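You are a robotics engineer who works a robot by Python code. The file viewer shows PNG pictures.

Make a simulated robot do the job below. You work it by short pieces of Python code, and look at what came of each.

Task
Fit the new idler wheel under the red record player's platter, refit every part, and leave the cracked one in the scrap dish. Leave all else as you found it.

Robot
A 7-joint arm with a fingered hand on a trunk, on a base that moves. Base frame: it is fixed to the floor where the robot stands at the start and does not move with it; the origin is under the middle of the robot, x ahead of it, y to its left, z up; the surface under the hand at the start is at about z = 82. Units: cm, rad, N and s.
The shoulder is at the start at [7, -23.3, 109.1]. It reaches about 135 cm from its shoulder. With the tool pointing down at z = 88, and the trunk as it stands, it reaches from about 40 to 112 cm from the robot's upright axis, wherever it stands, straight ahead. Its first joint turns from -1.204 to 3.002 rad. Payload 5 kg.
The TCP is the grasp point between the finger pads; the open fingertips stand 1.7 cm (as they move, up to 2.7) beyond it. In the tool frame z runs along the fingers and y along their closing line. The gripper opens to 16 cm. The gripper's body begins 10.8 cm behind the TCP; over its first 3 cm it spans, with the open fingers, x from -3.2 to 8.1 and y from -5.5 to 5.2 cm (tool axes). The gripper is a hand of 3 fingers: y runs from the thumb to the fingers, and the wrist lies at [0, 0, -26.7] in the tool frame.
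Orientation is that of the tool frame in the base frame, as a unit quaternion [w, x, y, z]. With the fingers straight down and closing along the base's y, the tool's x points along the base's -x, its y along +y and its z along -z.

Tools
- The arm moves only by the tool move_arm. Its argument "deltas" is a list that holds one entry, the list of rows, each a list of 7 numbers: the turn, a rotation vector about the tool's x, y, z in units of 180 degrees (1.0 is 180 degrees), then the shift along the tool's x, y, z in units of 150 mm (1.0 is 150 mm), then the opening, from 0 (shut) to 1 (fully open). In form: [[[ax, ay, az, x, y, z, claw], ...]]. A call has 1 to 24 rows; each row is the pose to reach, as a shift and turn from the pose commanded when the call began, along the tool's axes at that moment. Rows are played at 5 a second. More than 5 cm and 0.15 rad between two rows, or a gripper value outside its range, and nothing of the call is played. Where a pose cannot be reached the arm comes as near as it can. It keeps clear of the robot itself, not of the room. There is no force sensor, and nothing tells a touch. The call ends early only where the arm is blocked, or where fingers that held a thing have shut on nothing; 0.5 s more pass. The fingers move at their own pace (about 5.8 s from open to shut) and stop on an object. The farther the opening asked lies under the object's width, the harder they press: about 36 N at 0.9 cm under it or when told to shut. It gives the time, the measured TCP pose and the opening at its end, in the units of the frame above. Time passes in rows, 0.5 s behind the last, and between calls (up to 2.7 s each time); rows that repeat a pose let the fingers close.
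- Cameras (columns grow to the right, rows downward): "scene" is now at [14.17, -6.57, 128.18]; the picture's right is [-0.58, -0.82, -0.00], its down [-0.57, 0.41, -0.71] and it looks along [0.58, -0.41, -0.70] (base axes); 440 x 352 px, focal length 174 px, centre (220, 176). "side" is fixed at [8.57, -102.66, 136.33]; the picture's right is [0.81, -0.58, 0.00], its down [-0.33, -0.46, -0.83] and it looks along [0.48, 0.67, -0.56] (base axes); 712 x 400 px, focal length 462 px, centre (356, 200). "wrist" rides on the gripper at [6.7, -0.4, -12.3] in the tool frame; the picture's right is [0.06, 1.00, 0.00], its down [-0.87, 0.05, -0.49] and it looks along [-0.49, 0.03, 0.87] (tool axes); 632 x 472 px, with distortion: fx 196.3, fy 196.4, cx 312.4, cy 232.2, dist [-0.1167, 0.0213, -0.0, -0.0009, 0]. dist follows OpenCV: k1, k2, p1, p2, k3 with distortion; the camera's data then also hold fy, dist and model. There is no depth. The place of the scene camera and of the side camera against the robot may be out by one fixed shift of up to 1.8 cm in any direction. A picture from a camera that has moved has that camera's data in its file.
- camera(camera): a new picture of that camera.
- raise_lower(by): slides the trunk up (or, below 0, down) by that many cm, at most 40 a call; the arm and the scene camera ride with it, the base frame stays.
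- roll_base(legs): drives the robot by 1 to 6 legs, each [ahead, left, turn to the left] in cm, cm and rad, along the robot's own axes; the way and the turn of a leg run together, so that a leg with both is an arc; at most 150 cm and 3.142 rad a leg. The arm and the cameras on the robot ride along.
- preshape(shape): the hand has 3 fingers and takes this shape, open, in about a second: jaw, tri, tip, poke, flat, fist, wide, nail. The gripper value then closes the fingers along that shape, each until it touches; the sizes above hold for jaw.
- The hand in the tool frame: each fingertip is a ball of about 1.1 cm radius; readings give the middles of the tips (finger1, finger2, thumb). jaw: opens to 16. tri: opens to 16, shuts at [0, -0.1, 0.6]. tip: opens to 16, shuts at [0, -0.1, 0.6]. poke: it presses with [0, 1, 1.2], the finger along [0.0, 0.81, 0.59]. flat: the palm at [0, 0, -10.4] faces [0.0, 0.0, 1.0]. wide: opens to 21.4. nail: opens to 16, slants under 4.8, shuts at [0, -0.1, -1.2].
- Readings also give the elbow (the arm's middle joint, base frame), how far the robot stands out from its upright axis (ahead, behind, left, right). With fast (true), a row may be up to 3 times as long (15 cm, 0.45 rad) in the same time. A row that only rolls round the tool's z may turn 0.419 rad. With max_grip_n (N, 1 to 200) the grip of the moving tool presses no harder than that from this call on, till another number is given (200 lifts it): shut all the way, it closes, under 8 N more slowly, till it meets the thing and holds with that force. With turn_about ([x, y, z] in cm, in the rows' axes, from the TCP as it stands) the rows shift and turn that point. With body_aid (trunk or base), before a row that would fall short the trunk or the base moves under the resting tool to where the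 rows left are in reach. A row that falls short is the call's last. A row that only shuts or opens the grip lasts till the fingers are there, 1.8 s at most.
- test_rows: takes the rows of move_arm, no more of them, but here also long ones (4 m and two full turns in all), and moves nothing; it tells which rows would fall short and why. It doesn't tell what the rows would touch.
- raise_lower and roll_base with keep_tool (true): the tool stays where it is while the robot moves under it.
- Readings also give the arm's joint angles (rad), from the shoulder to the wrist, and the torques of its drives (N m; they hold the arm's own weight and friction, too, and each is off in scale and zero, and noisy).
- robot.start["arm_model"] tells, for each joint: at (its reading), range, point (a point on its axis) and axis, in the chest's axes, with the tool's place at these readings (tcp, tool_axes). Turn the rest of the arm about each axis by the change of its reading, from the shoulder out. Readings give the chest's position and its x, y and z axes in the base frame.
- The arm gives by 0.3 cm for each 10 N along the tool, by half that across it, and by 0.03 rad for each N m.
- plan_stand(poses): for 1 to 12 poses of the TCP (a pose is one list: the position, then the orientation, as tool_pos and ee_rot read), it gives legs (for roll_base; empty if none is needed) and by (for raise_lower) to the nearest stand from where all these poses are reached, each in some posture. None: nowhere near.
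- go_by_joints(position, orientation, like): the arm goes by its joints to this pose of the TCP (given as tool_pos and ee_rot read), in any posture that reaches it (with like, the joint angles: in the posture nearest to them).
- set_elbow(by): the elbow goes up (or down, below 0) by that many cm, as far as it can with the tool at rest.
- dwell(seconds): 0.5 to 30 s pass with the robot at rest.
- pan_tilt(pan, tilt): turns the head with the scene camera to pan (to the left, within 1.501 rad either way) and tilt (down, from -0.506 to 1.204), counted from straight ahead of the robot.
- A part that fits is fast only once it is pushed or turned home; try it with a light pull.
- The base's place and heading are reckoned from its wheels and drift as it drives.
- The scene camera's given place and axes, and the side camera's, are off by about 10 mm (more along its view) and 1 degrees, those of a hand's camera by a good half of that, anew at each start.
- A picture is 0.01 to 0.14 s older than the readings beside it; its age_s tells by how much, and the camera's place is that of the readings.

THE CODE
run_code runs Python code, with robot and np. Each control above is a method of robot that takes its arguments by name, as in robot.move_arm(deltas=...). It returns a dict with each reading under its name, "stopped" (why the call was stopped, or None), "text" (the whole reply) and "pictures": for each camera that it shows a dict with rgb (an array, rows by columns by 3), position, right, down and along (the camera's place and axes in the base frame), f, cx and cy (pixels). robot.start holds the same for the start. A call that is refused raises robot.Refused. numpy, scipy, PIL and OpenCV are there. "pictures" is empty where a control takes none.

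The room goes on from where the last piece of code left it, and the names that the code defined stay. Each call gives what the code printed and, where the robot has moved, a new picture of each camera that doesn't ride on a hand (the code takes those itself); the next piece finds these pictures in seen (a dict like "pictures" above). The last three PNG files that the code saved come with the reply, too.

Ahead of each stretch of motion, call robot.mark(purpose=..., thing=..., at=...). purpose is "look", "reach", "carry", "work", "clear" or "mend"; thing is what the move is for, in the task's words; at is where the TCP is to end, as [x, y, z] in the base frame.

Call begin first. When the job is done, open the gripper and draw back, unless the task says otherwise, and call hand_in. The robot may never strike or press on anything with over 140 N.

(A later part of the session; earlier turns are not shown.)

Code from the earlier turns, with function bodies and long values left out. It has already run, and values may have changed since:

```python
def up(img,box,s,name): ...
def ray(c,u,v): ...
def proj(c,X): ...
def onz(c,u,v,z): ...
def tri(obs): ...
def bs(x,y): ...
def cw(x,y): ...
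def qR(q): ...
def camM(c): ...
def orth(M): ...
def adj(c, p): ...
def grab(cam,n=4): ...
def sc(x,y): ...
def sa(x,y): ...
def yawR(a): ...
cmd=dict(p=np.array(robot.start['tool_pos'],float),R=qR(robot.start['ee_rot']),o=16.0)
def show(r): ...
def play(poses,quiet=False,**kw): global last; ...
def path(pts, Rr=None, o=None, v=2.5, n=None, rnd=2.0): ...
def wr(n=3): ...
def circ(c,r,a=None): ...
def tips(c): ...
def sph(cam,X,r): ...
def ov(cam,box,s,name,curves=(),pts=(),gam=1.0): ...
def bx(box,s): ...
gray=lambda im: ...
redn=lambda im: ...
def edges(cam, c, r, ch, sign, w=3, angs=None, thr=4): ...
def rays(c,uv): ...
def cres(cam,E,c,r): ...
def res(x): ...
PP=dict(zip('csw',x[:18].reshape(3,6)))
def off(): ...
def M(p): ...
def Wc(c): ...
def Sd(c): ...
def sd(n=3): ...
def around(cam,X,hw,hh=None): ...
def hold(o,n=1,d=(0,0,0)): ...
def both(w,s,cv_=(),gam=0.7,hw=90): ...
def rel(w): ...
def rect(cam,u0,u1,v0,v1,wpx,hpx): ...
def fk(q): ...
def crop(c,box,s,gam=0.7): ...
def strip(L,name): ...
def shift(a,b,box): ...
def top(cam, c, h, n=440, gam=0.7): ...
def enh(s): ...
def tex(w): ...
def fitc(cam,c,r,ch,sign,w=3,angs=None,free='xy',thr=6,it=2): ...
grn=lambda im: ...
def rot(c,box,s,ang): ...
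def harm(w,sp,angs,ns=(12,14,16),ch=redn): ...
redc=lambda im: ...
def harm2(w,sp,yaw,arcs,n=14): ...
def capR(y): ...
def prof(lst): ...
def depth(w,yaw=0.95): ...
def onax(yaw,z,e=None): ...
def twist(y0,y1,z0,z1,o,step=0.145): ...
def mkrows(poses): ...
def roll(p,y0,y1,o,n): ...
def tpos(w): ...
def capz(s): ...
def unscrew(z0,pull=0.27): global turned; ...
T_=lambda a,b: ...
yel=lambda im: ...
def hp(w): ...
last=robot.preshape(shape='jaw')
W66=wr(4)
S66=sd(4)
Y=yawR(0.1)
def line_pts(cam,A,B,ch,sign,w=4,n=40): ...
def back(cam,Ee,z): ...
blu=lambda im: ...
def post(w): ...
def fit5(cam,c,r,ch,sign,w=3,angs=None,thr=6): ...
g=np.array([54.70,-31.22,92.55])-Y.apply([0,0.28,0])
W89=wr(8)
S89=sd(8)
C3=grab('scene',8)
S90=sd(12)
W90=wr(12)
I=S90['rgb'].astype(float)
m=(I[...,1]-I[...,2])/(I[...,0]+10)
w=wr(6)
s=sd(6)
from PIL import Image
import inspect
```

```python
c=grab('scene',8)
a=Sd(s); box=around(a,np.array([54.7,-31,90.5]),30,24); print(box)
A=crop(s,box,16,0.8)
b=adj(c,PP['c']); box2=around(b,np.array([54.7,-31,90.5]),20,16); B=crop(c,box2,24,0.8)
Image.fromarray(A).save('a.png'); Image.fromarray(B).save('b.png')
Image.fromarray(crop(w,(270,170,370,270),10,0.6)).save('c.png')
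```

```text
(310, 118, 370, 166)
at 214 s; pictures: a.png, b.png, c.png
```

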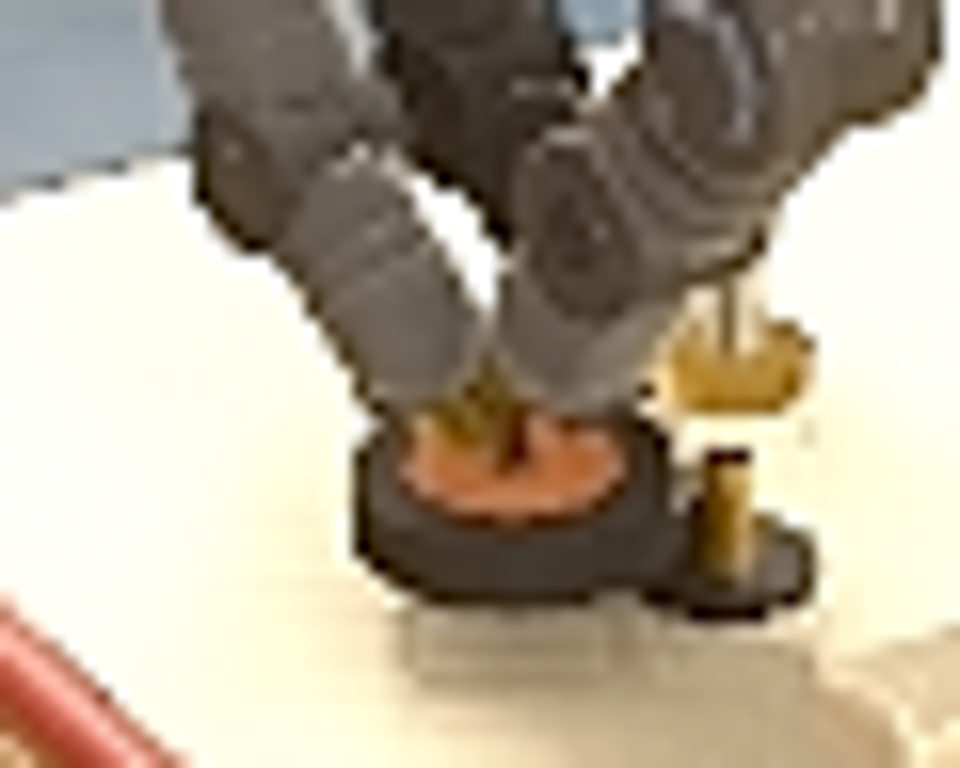

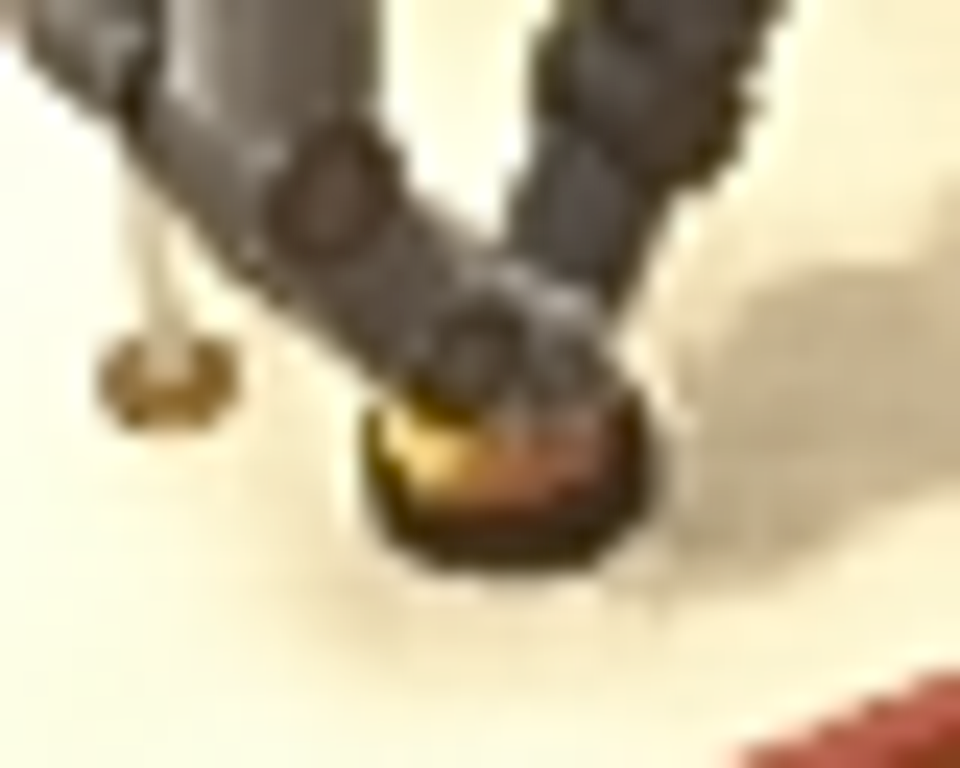

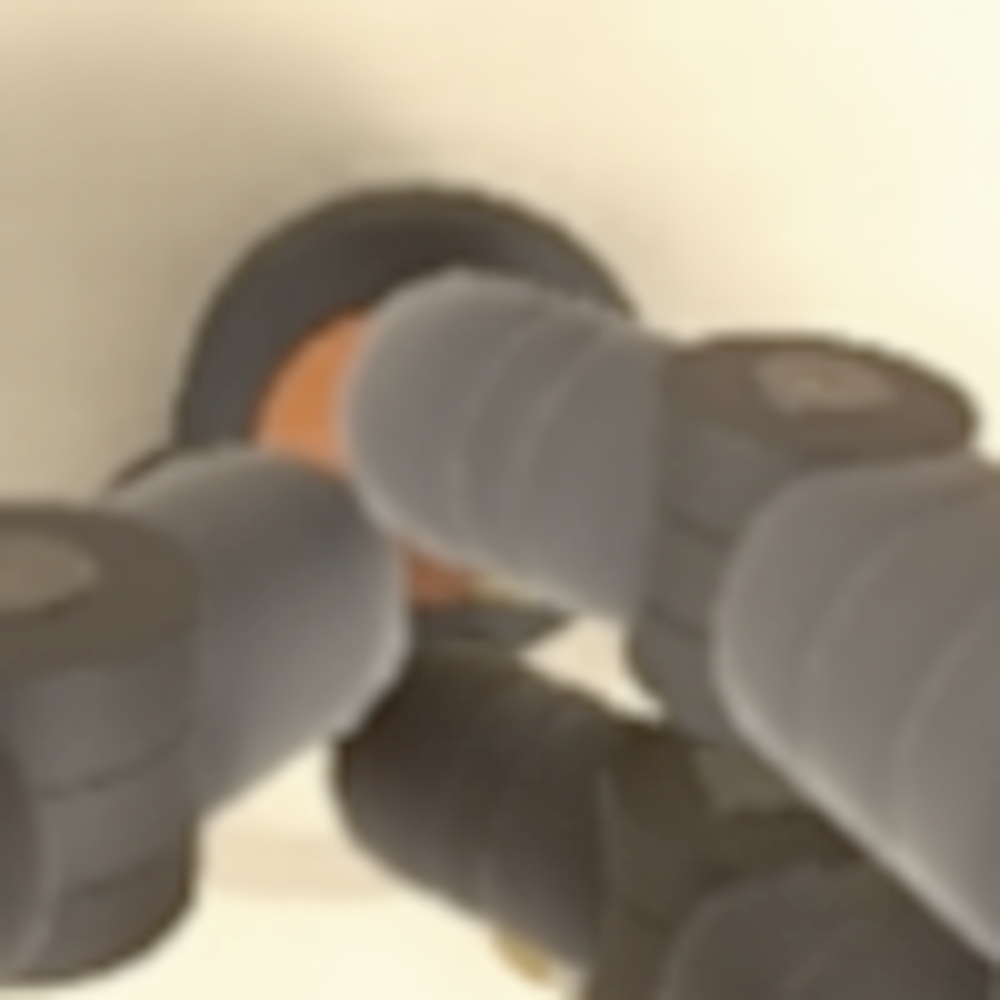

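```python
Y=yawR(0.1)
p0=cmd['p'].copy()
robot.mark(purpose='mend',thing='yellow cap',at=list(p0+[0,0,0.8]))
play([(p0+[0,0,0.15],Y,0.8),(p0+[0,0,0.35],Y,1.6),(p0+[0,0,0.55],Y,2.4),(p0+[0,0,0.7],Y,3.2),(p0+[0,0,0.8],Y,3.6),(p0+[0,0,0.8],Y,4.0)])
w=wr(6); s=sd(6); c=grab('scene',8)
def tri3(w,s,c,P=(54.7,-31,90.5)):
    a=Sd(s); box=around(a,np.array(P),30,24)
    b=adj(c,PP['c']); box2=around(b,np.array(P),20,16)
    print(box,box2)
    Image.fromarray(crop(s,box,16,0.8)).save('a.png'); Image.fromarray(crop(c,box2,24,0.8)).save('b.png')
    Image.fromarray(crop(w,(265,160,365,260),10,0.7)).save('c.png')
tri3(w,s,c)
```

```text
{'stopped': None, 'time': 215.6, 'tool_pos': [54.77, -31.52, 93.36], 'ee_rot': [0.0, -0.051, 0.999, -0.001], 'opening': 4.02, 'fingertips': [[1.57, 2.97, 0.62], [-1.48, 3.03, 0.61], [-0.03, -3.2, 0.47]], 'joint angles': [2.536, 0.908, -2.281, 2.321, -1.286, 0.461, 1.169], 'joint torques': [30.39, -19.75, 14.69, -7.56, 0.46, 0.01, 0.23], 'chest position': [0.41, -0.38, 109.01]}
(310, 118, 370, 166) (187, 140, 227, 172)
at 216 s; pictures: scene, side, a.png, b.png, c.png
```

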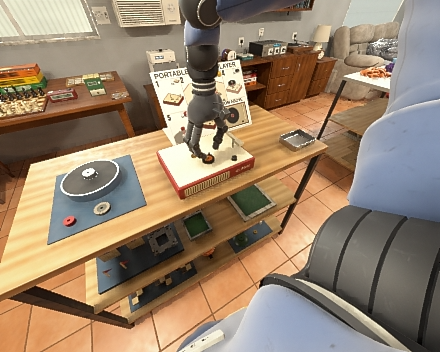

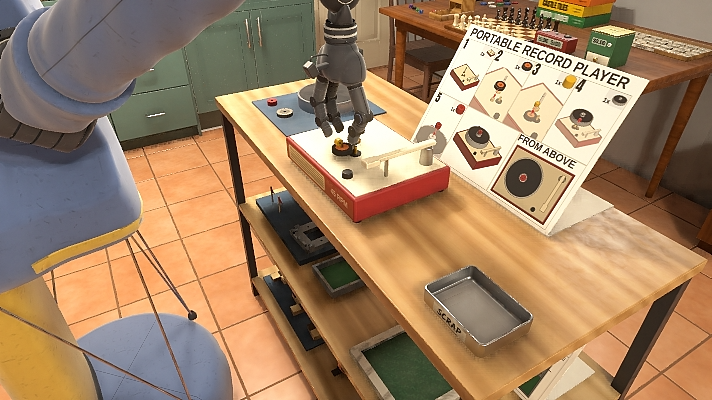

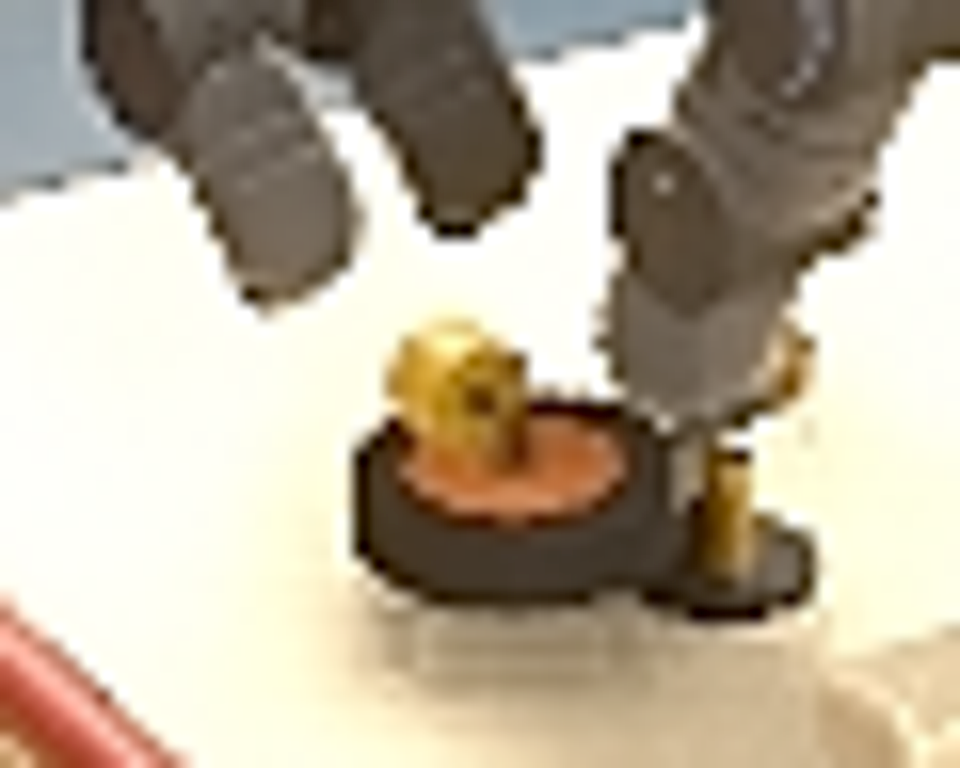

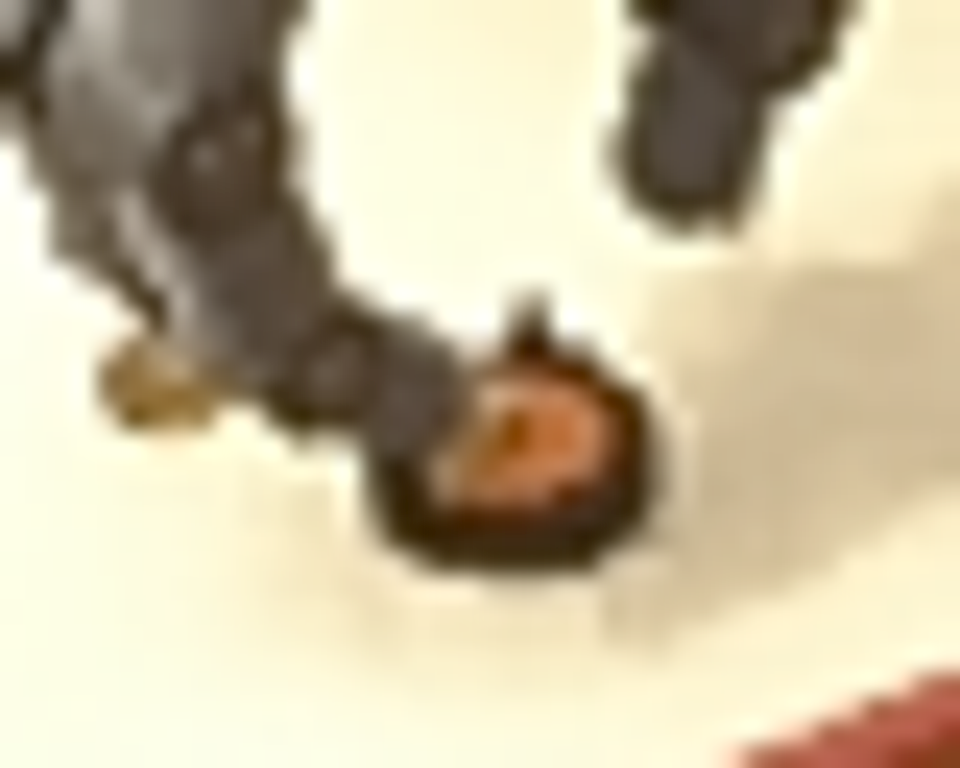

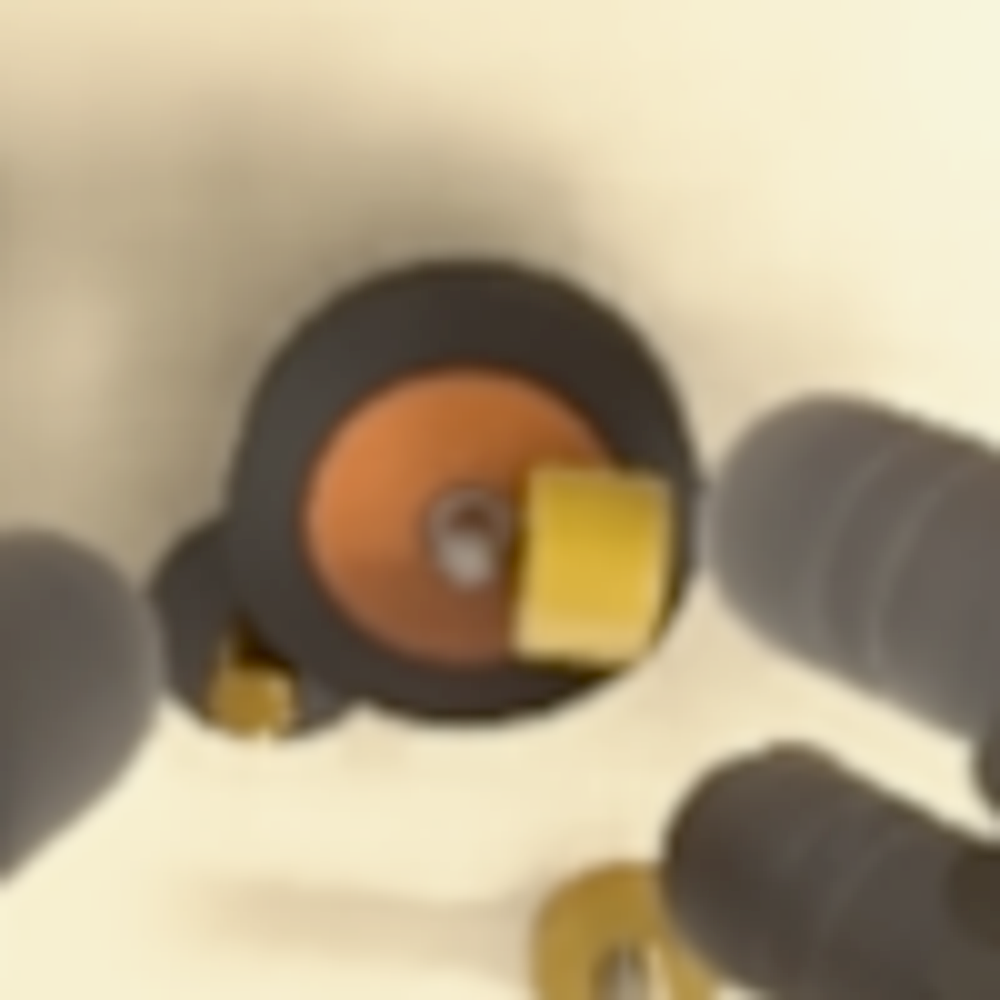

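```python
W90,S90=w,s
a=Wc(w)
print('hp',hp(w),'cmd',cmd['p'])
cs=[onz(a,u,v,90.43) for u,v in [(317.3,206.0),(331.3,207.3),(329.3,226.3),(315.5,225.0)]]
print(np.round(cs,2)); cc=np.mean(cs,0); print('centre',cc)
ax=(cs[1]+cs[2]-cs[0]-cs[3])/2; dia=(cs[2]+cs[3]-cs[0]-cs[1])/2
print('axis',ax,np.arctan2(-ax[0],ax[1]),'dia',dia,np.arctan2(dia[1],dia[0]))
print('pin base',onz(a,311.5,212.0,89.63),'pin top',[onz(a,311,215,z) for z in (90.2,90.4,90.6)])
try: print('post',post(w))
except Exception as e: print(e)
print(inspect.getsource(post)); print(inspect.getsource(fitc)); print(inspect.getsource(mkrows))
def cylw(c,axis,r=0.8,h=1.13):
    axis=np.array(axis,float)/np.linalg.norm(axis); u=np.cross(axis,[1,0,0.01]); u/=np.linalg.norm(u); v=np.cross(axis,u)
    t=np.linspace(0,2*np.pi,49)[:,None]
    return [np.array(c)+sg*h/2*axis+r*(np.cos(t)*u+np.sin(t)*v) for sg in (-1,1)]
cv_=cylw(cc,ax*[1,1,0])+[circ([54.7,-31.21,89.63],2.2),circ([54.7,-31.21,90.4],0.2)]
ov(a,(275,175,355,255),12,'c.png',cv_,gam=0.7)
ov(Sd(s),(320,130,360,162),24,'a.png',cv_,gam=0.8)
ov(a,(100,50,520,350),3,'b.png',[circ([54.7,y,88.06],0.8) for y in (-26,-24,-22,-20)])
```

```text
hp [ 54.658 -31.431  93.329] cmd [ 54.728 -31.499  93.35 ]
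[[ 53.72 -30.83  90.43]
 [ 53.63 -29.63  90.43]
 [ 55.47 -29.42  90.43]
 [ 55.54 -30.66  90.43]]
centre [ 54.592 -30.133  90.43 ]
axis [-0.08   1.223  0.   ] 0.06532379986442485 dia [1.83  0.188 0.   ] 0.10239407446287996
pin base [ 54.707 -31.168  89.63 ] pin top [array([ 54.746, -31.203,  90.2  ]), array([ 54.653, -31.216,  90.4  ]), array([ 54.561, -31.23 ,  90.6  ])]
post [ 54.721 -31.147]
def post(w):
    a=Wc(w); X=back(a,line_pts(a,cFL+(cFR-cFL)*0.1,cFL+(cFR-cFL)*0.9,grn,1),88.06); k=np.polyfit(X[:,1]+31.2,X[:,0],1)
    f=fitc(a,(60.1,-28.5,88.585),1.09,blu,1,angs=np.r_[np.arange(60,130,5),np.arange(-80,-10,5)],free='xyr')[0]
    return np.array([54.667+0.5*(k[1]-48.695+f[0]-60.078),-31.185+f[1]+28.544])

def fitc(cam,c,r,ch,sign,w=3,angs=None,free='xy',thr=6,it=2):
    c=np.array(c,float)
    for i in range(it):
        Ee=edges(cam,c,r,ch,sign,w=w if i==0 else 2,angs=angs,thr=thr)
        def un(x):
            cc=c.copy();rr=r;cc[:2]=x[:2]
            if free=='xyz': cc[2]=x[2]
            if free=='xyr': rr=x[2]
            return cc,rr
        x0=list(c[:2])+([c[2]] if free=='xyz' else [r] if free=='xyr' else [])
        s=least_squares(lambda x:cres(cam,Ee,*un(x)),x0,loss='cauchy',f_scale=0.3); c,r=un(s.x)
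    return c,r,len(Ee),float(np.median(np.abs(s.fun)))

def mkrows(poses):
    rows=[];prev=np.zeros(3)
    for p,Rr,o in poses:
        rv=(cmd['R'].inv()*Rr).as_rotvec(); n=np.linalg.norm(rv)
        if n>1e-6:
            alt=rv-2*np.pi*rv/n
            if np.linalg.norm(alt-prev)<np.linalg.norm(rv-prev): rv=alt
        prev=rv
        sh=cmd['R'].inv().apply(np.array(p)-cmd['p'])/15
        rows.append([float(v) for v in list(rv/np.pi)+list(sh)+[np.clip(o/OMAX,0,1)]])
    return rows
at 216 s; pictures: c.png, a.png, b.png
```

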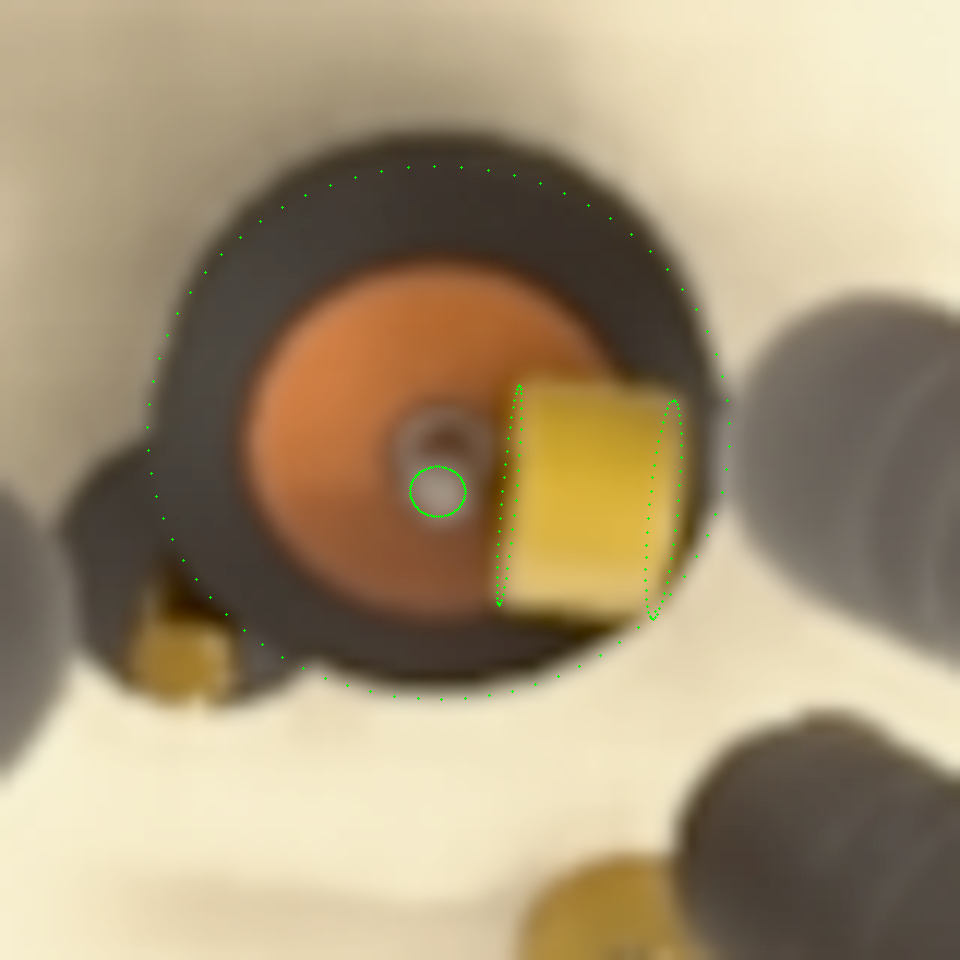

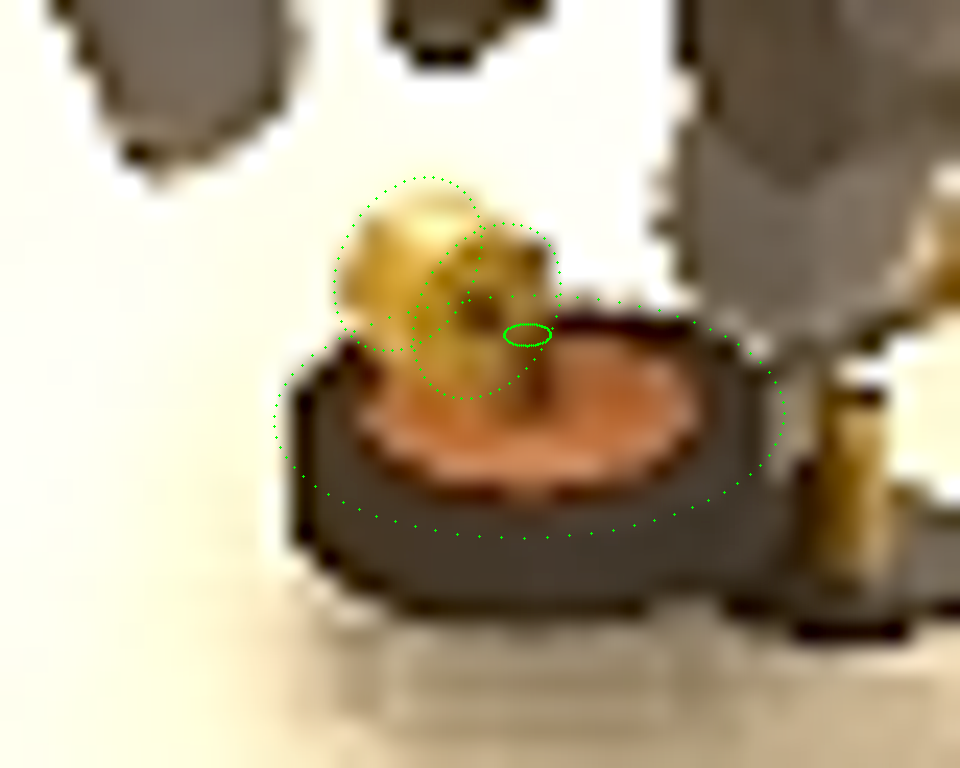

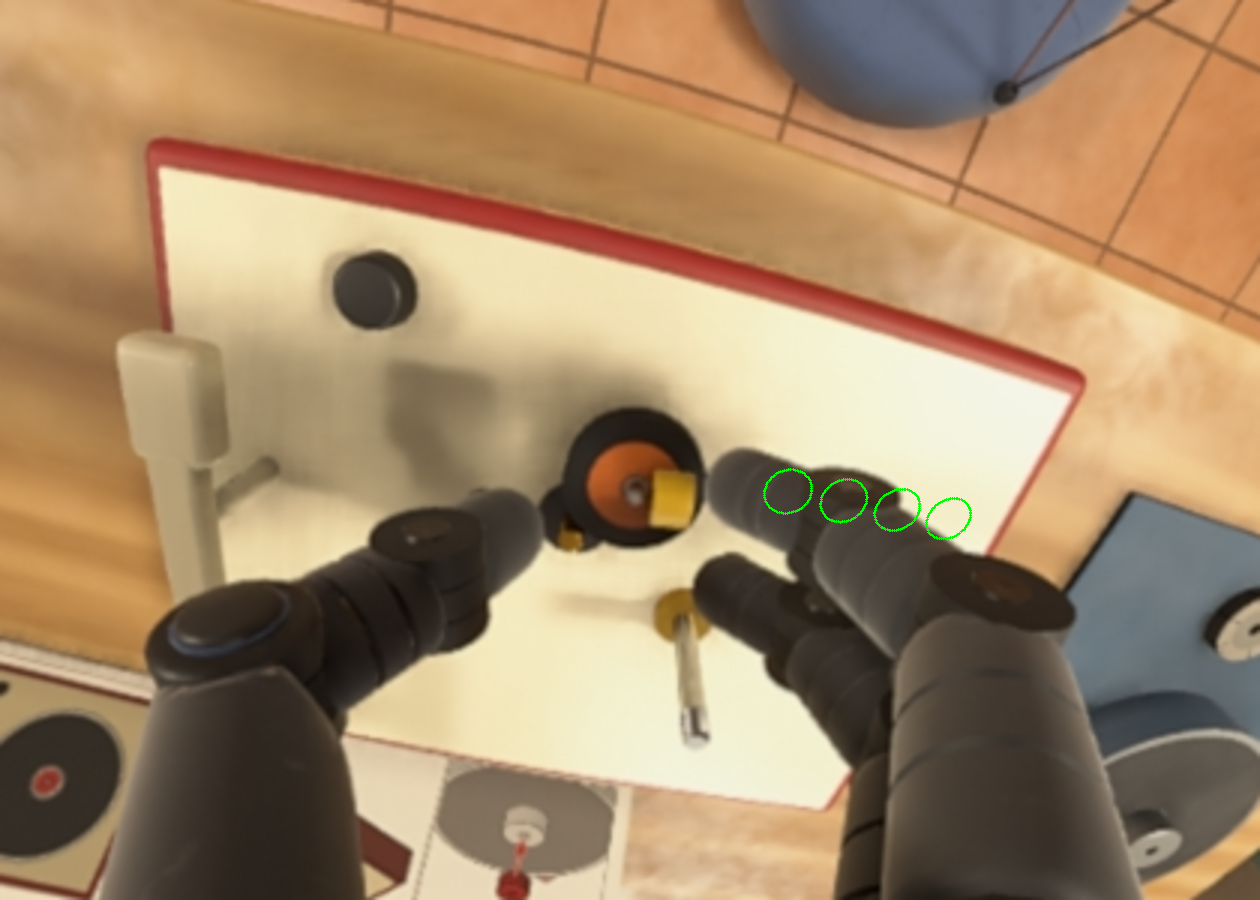

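```python
ya=np.pi+0.085
P1=np.array([54.6,-30.11,94.2])
robot.mark(purpose='mend',thing='yellow cap',at=[54.6,-30.11,91.5])
p0=cmd['p'].copy()
rows=[(p0+(P1-p0)*0.45,yawR(0.17),3.1),(P1,yawR(0.31),2.3)]+roll(P1,0.31,ya-0.2,2.3,9)+[(P1-[0,0,0.5],yawR(ya-0.06),2.3),(P1-[0,0,1.0],yawR(ya),2.3),(P1-[0,0,1.2],yawR(ya),2.3)]
play(rows)
w=wr(6); s=sd(6); c=grab('scene',6)
print(hp(w),cmd['p'])
tri3(w,s,c)
```

```text
{'stopped': None, 'time': 218.7, 'tool_pos': [54.61, -30.06, 92.92], 'ee_rot': [0.001, 0.999, 0.043, 0.0], 'opening': 2.34, 'fingertips': [[1.51, 2.13, 0.63], [-1.51, 2.19, 0.7], [0.04, -2.42, 0.5]], 'joint angles': [2.531, 0.881, -2.285, 2.33, -1.253, 0.461, -1.918], 'joint torques': [30.19, -17.36, 14.88, -8.93, 0.26, -0.17, 0.18], 'chest position': [0.41, -0.36, 109.04]}
[ 54.299 -30.051  92.881] [ 54.6  -30.11  93.  ]
(310, 118, 370, 166) (187, 140, 227, 172)
at 219 s; pictures: scene, side, a.png, b.png, c.png
```

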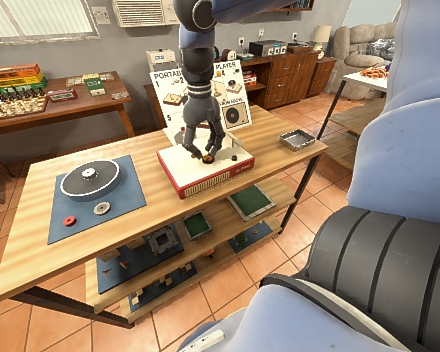

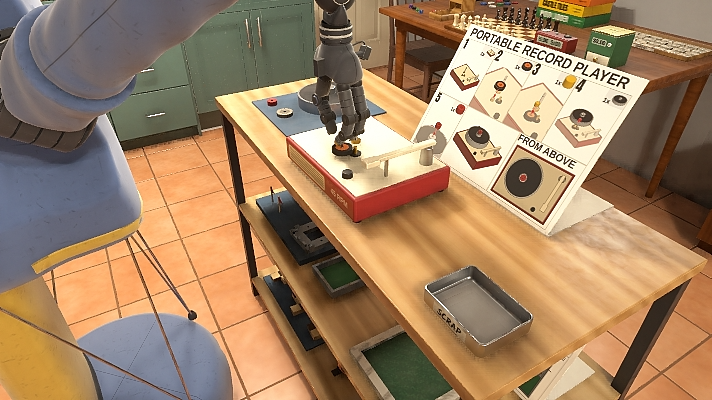

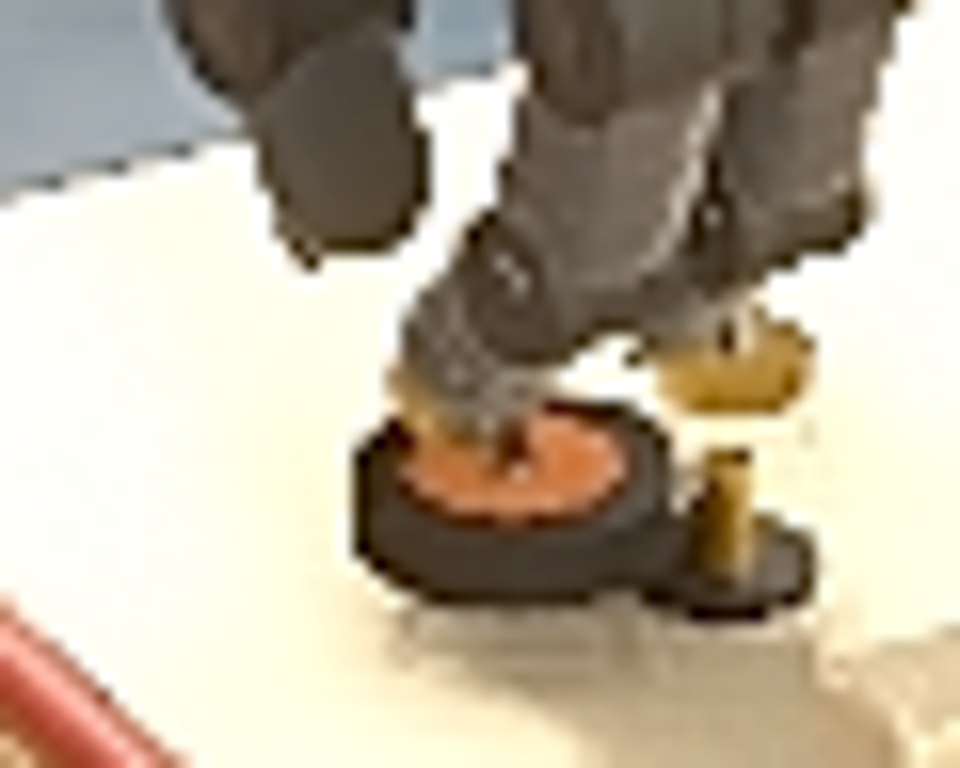

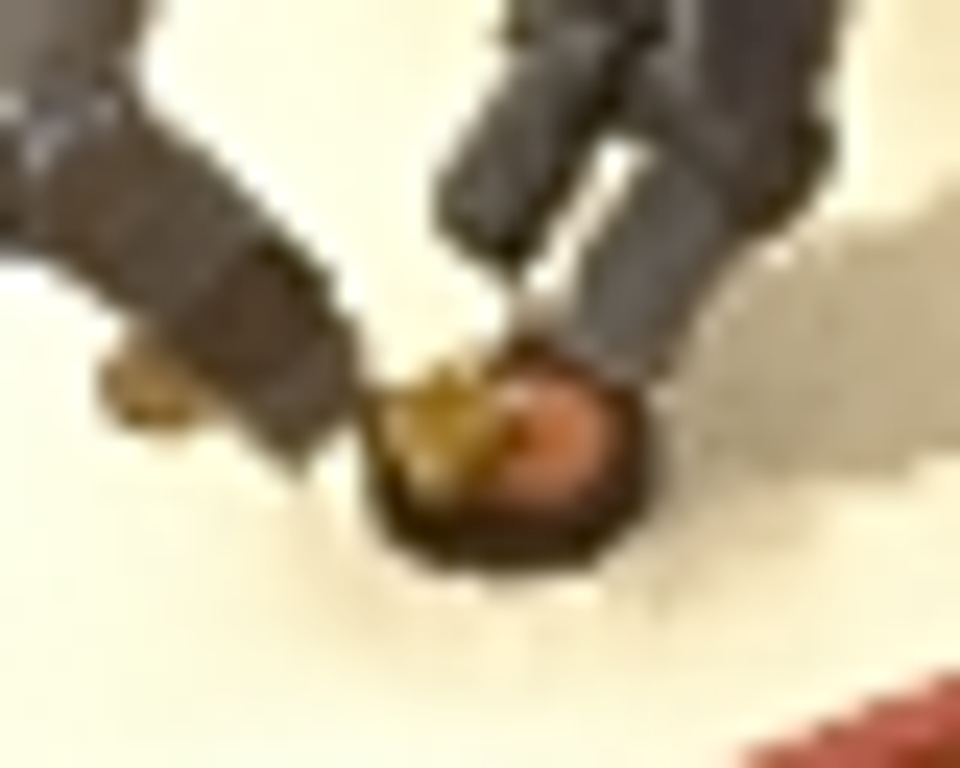

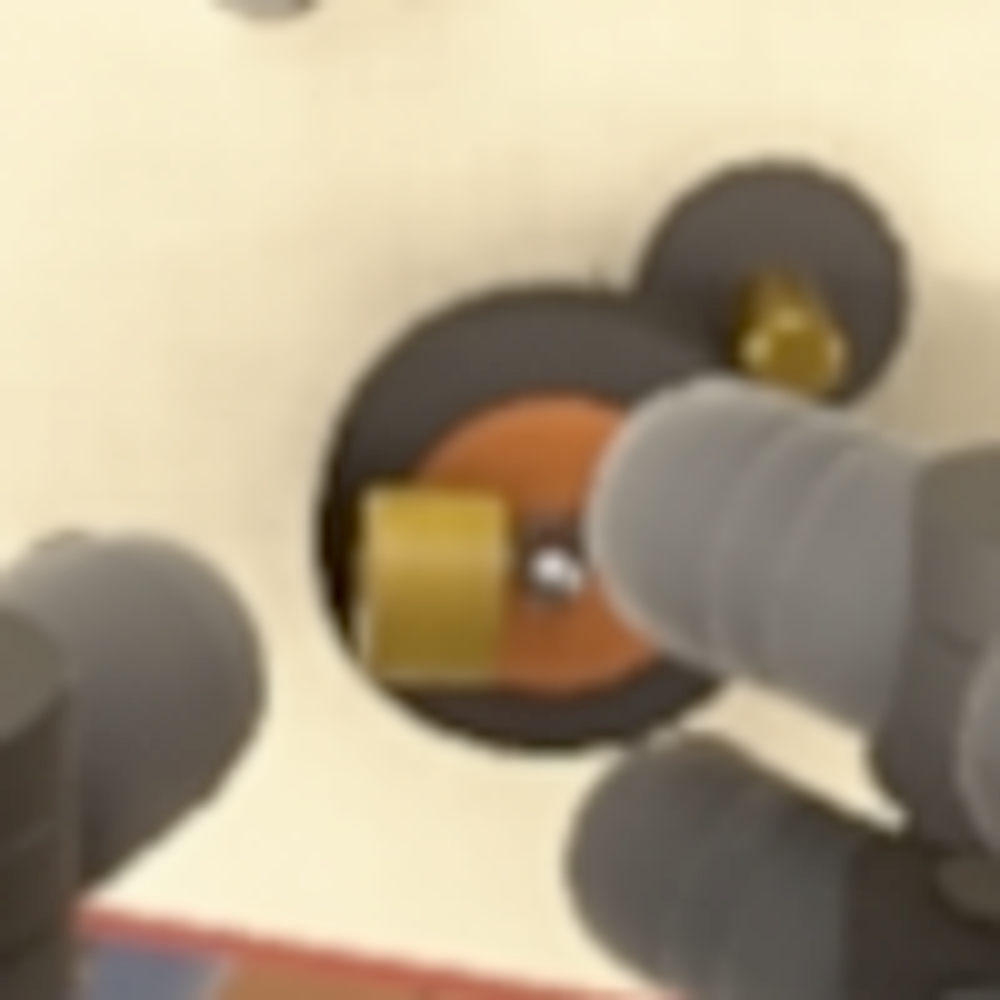

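```python
W91,S91=w,s
a=Wc(w)
f=lambda x,y:(265+x/10-0.5,160+y/10-0.5)
cs=[onz(a,*f(x,y),90.43) for x,y in [(362,487),(512,493),(502,690),(355,683)]]
cc=np.mean(cs,0); print(np.round(cs,2),cc,'rel hand',cc-hp(w))
print('pin top',onz(a,*f(551,575),90.4), 'motor',onz(a,*f(793,353),89.71))
print('disc',fitc(a,(54.5,-31.2,89.63),1.405,redc,-1,angs=np.r_[np.arange(-15,50,4),np.arange(160,220,4)],free='xy'))
print('disc90',fitc(Wc(W90),(54.7,-31.2,89.63),1.405,redc,-1,angs=np.r_[np.arange(140,370,4)],free='xy'),hp(W90))
print(w['rd']['tool_pos'],w['position'],w['rd']['ee_rot'])
both(w,s,cylw(cc,[-0.085,1,0]),hw=60)
```

```text
[[ 55.09 -29.29  90.43]
 [ 55.21 -30.52  90.43]
 [ 53.36 -30.72  90.43]
 [ 53.24 -29.44  90.43]] [ 54.225 -29.994  90.43 ] rel hand [-0.074  0.058 -2.451]
pin top [ 54.503 -30.971  90.4  ] motor [ 56.522 -32.733  89.71 ]
disc (array([ 54.391, -31.045,  89.63 ]), 1.405, 32, 0.09015789793686566)
disc90 (array([ 54.691, -31.219,  89.63 ]), 1.405, 58, 0.1058611781549888) [ 54.658 -31.431  93.329]
[54.61, -30.06, 92.92] [ 60.97 -29.07 105.14] [0.001, 0.999, 0.043, 0.0]
at 219 s; pictures: a.png, b.png
```

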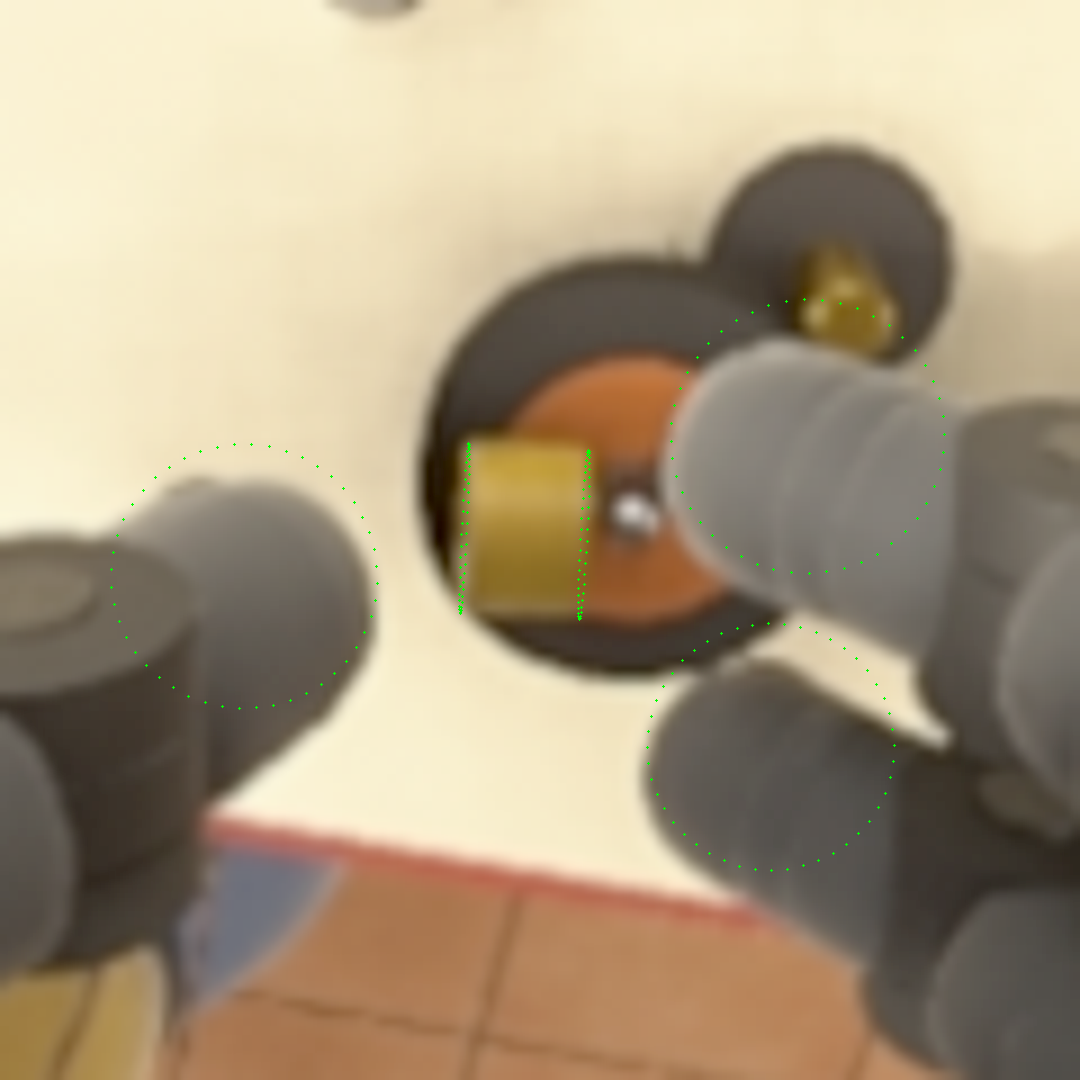

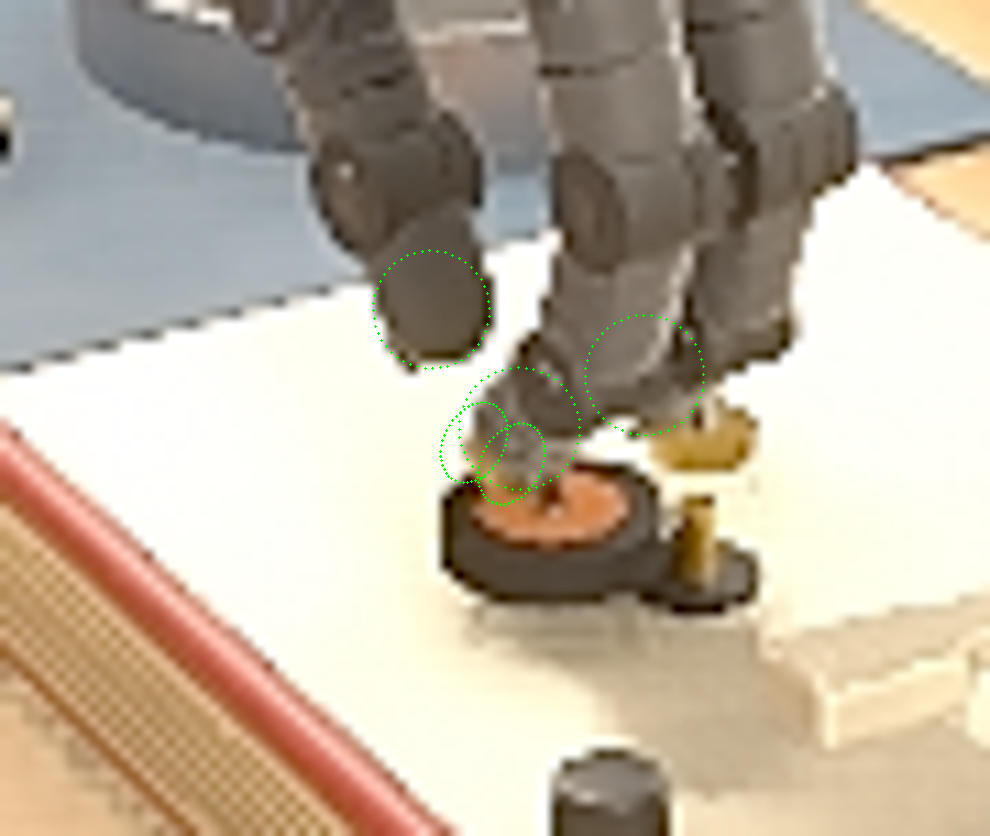

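```python
Ya=yawR(ya); G=np.array([54.58,-30.08,91.48])
robot.mark(purpose='mend',thing='yellow cap',at=list(G))
play([(G+[0,0,1.0],Ya,2.0),(G+[0,0,0.5],Ya,1.7),(G+[0,0,0.15],Ya,1.7),(G,Ya,1.7),(G,Ya,0)],max_grip_n=2.5)
w=wr(3); s=sd(3); c=grab('scene',3)
print(hp(w),cmd['p'],w['rd']['time'],w['rd']['opening'],w['rd']['fingertips'])
tri3(w,s,c)
```

```text
{'stopped': None, 'time': 220.7, 'tool_pos': [54.58, -30.07, 91.55], 'ee_rot': [0.0, 0.999, 0.042, 0.0], 'opening': 0.3, 'fingertips': [[1.49, 1.0, 0.57], [-1.56, 1.11, 0.51], [-0.01, -1.4, 0.47]], 'joint angles': [2.506, 0.885, -2.286, 2.337, -1.243, 0.433, -1.909], 'joint torques': [31.84, -17.7, 14.41, -6.26, 0.29, -0.19, 0.32], 'chest position': [0.42, -0.37, 109.04]}
[ 54.446 -29.984  91.57 ] [ 54.58 -30.08  91.48] 220.7 0.3 [[1.49, 1.0, 0.57], [-1.56, 1.11, 0.51], [-0.01, -1.4, 0.47]]
(310, 118, 370, 166) (187, 140, 227, 172)
at 221 s; pictures: scene, side, a.png, b.png, c.png
```

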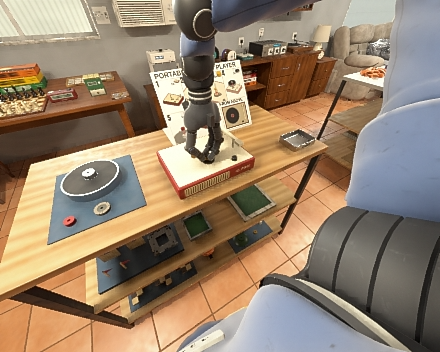

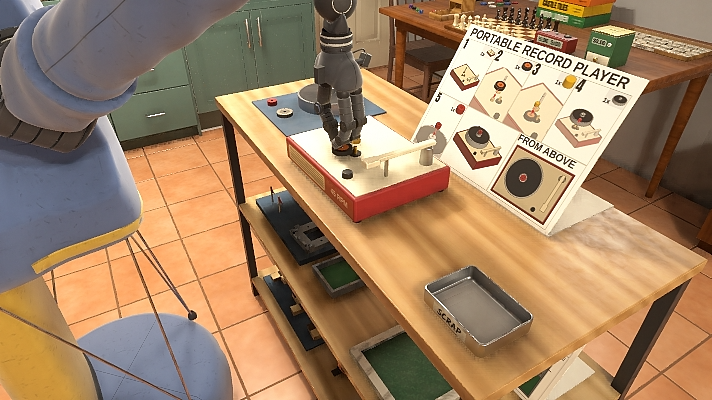

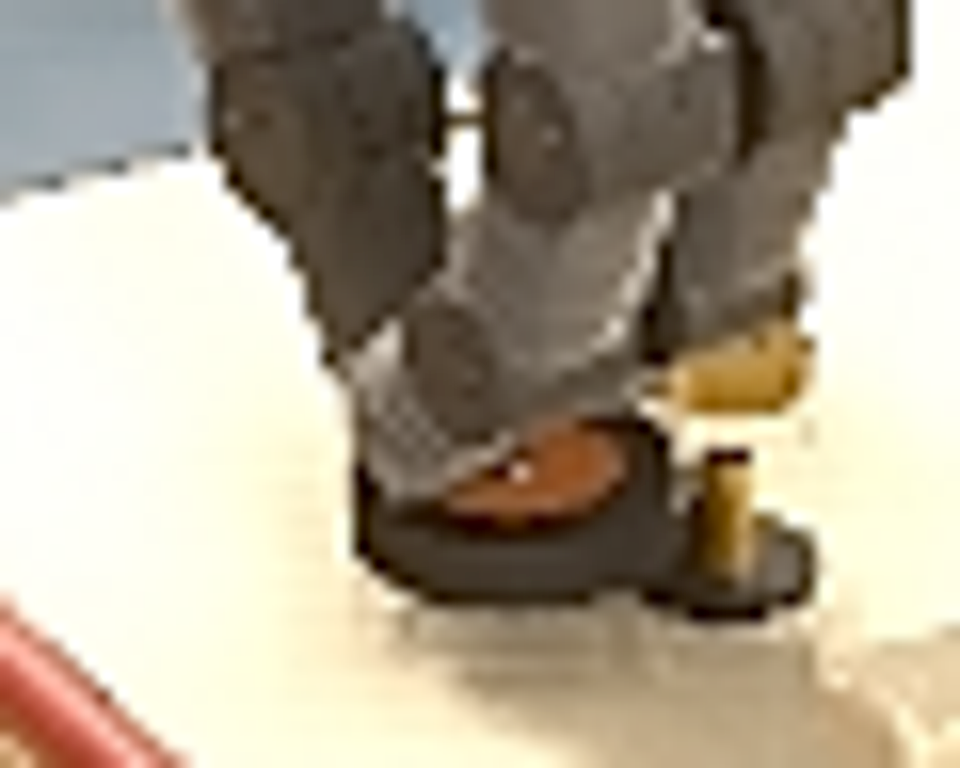

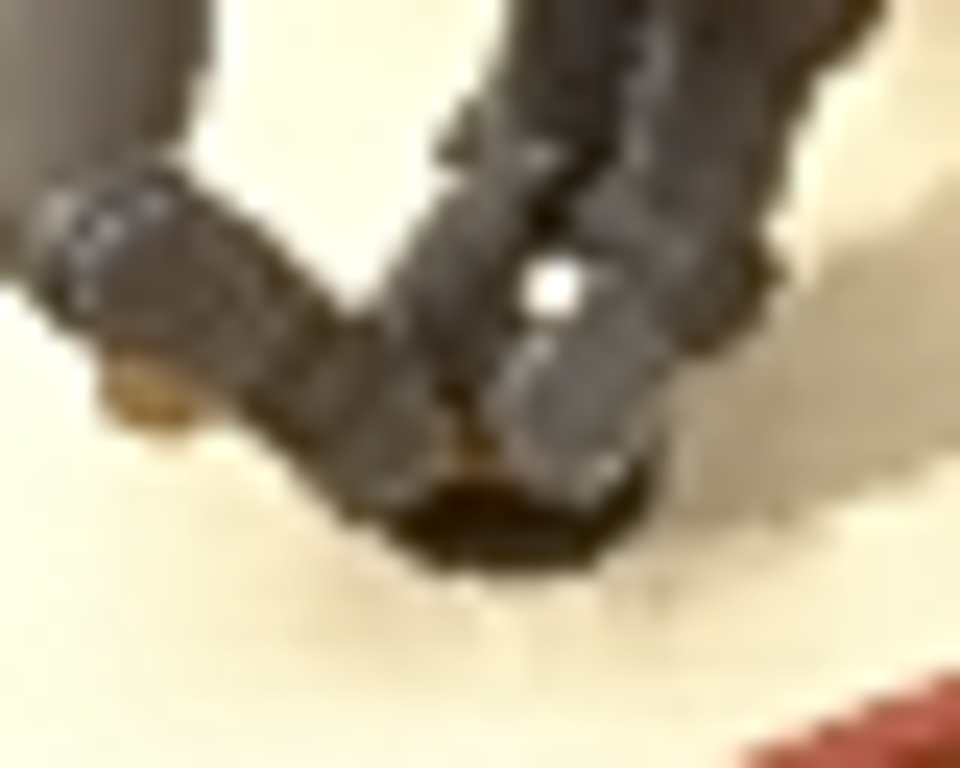

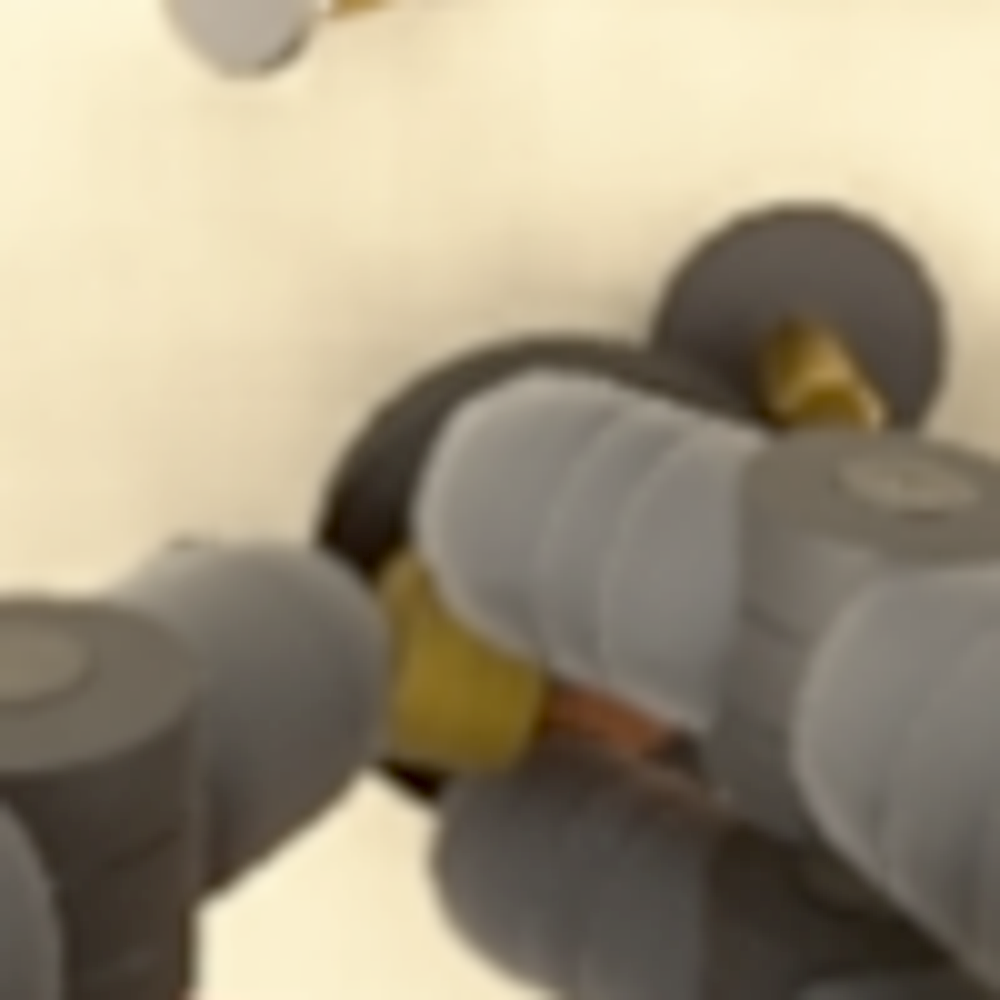

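```python
w=wr(6); s=sd(4); c=grab('scene',6)
print(hp(w),cmd['p'],w['rd']['time'],w['rd']['opening'],w['rd']['fingertips'])
tri3(w,s,c)
Image.fromarray(crop(w,(285,200,335,250),20,0.5)).save('c.png')
```

```text
[ 54.446 -29.984  91.57 ] [ 54.58 -30.08  91.48] 220.7 0.3 [[1.49, 1.0, 0.57], [-1.56, 1.11, 0.51], [-0.01, -1.4, 0.47]]
(310, 118, 370, 166) (187, 140, 227, 172)
at 221 s; pictures: a.png, b.png, c.png
```

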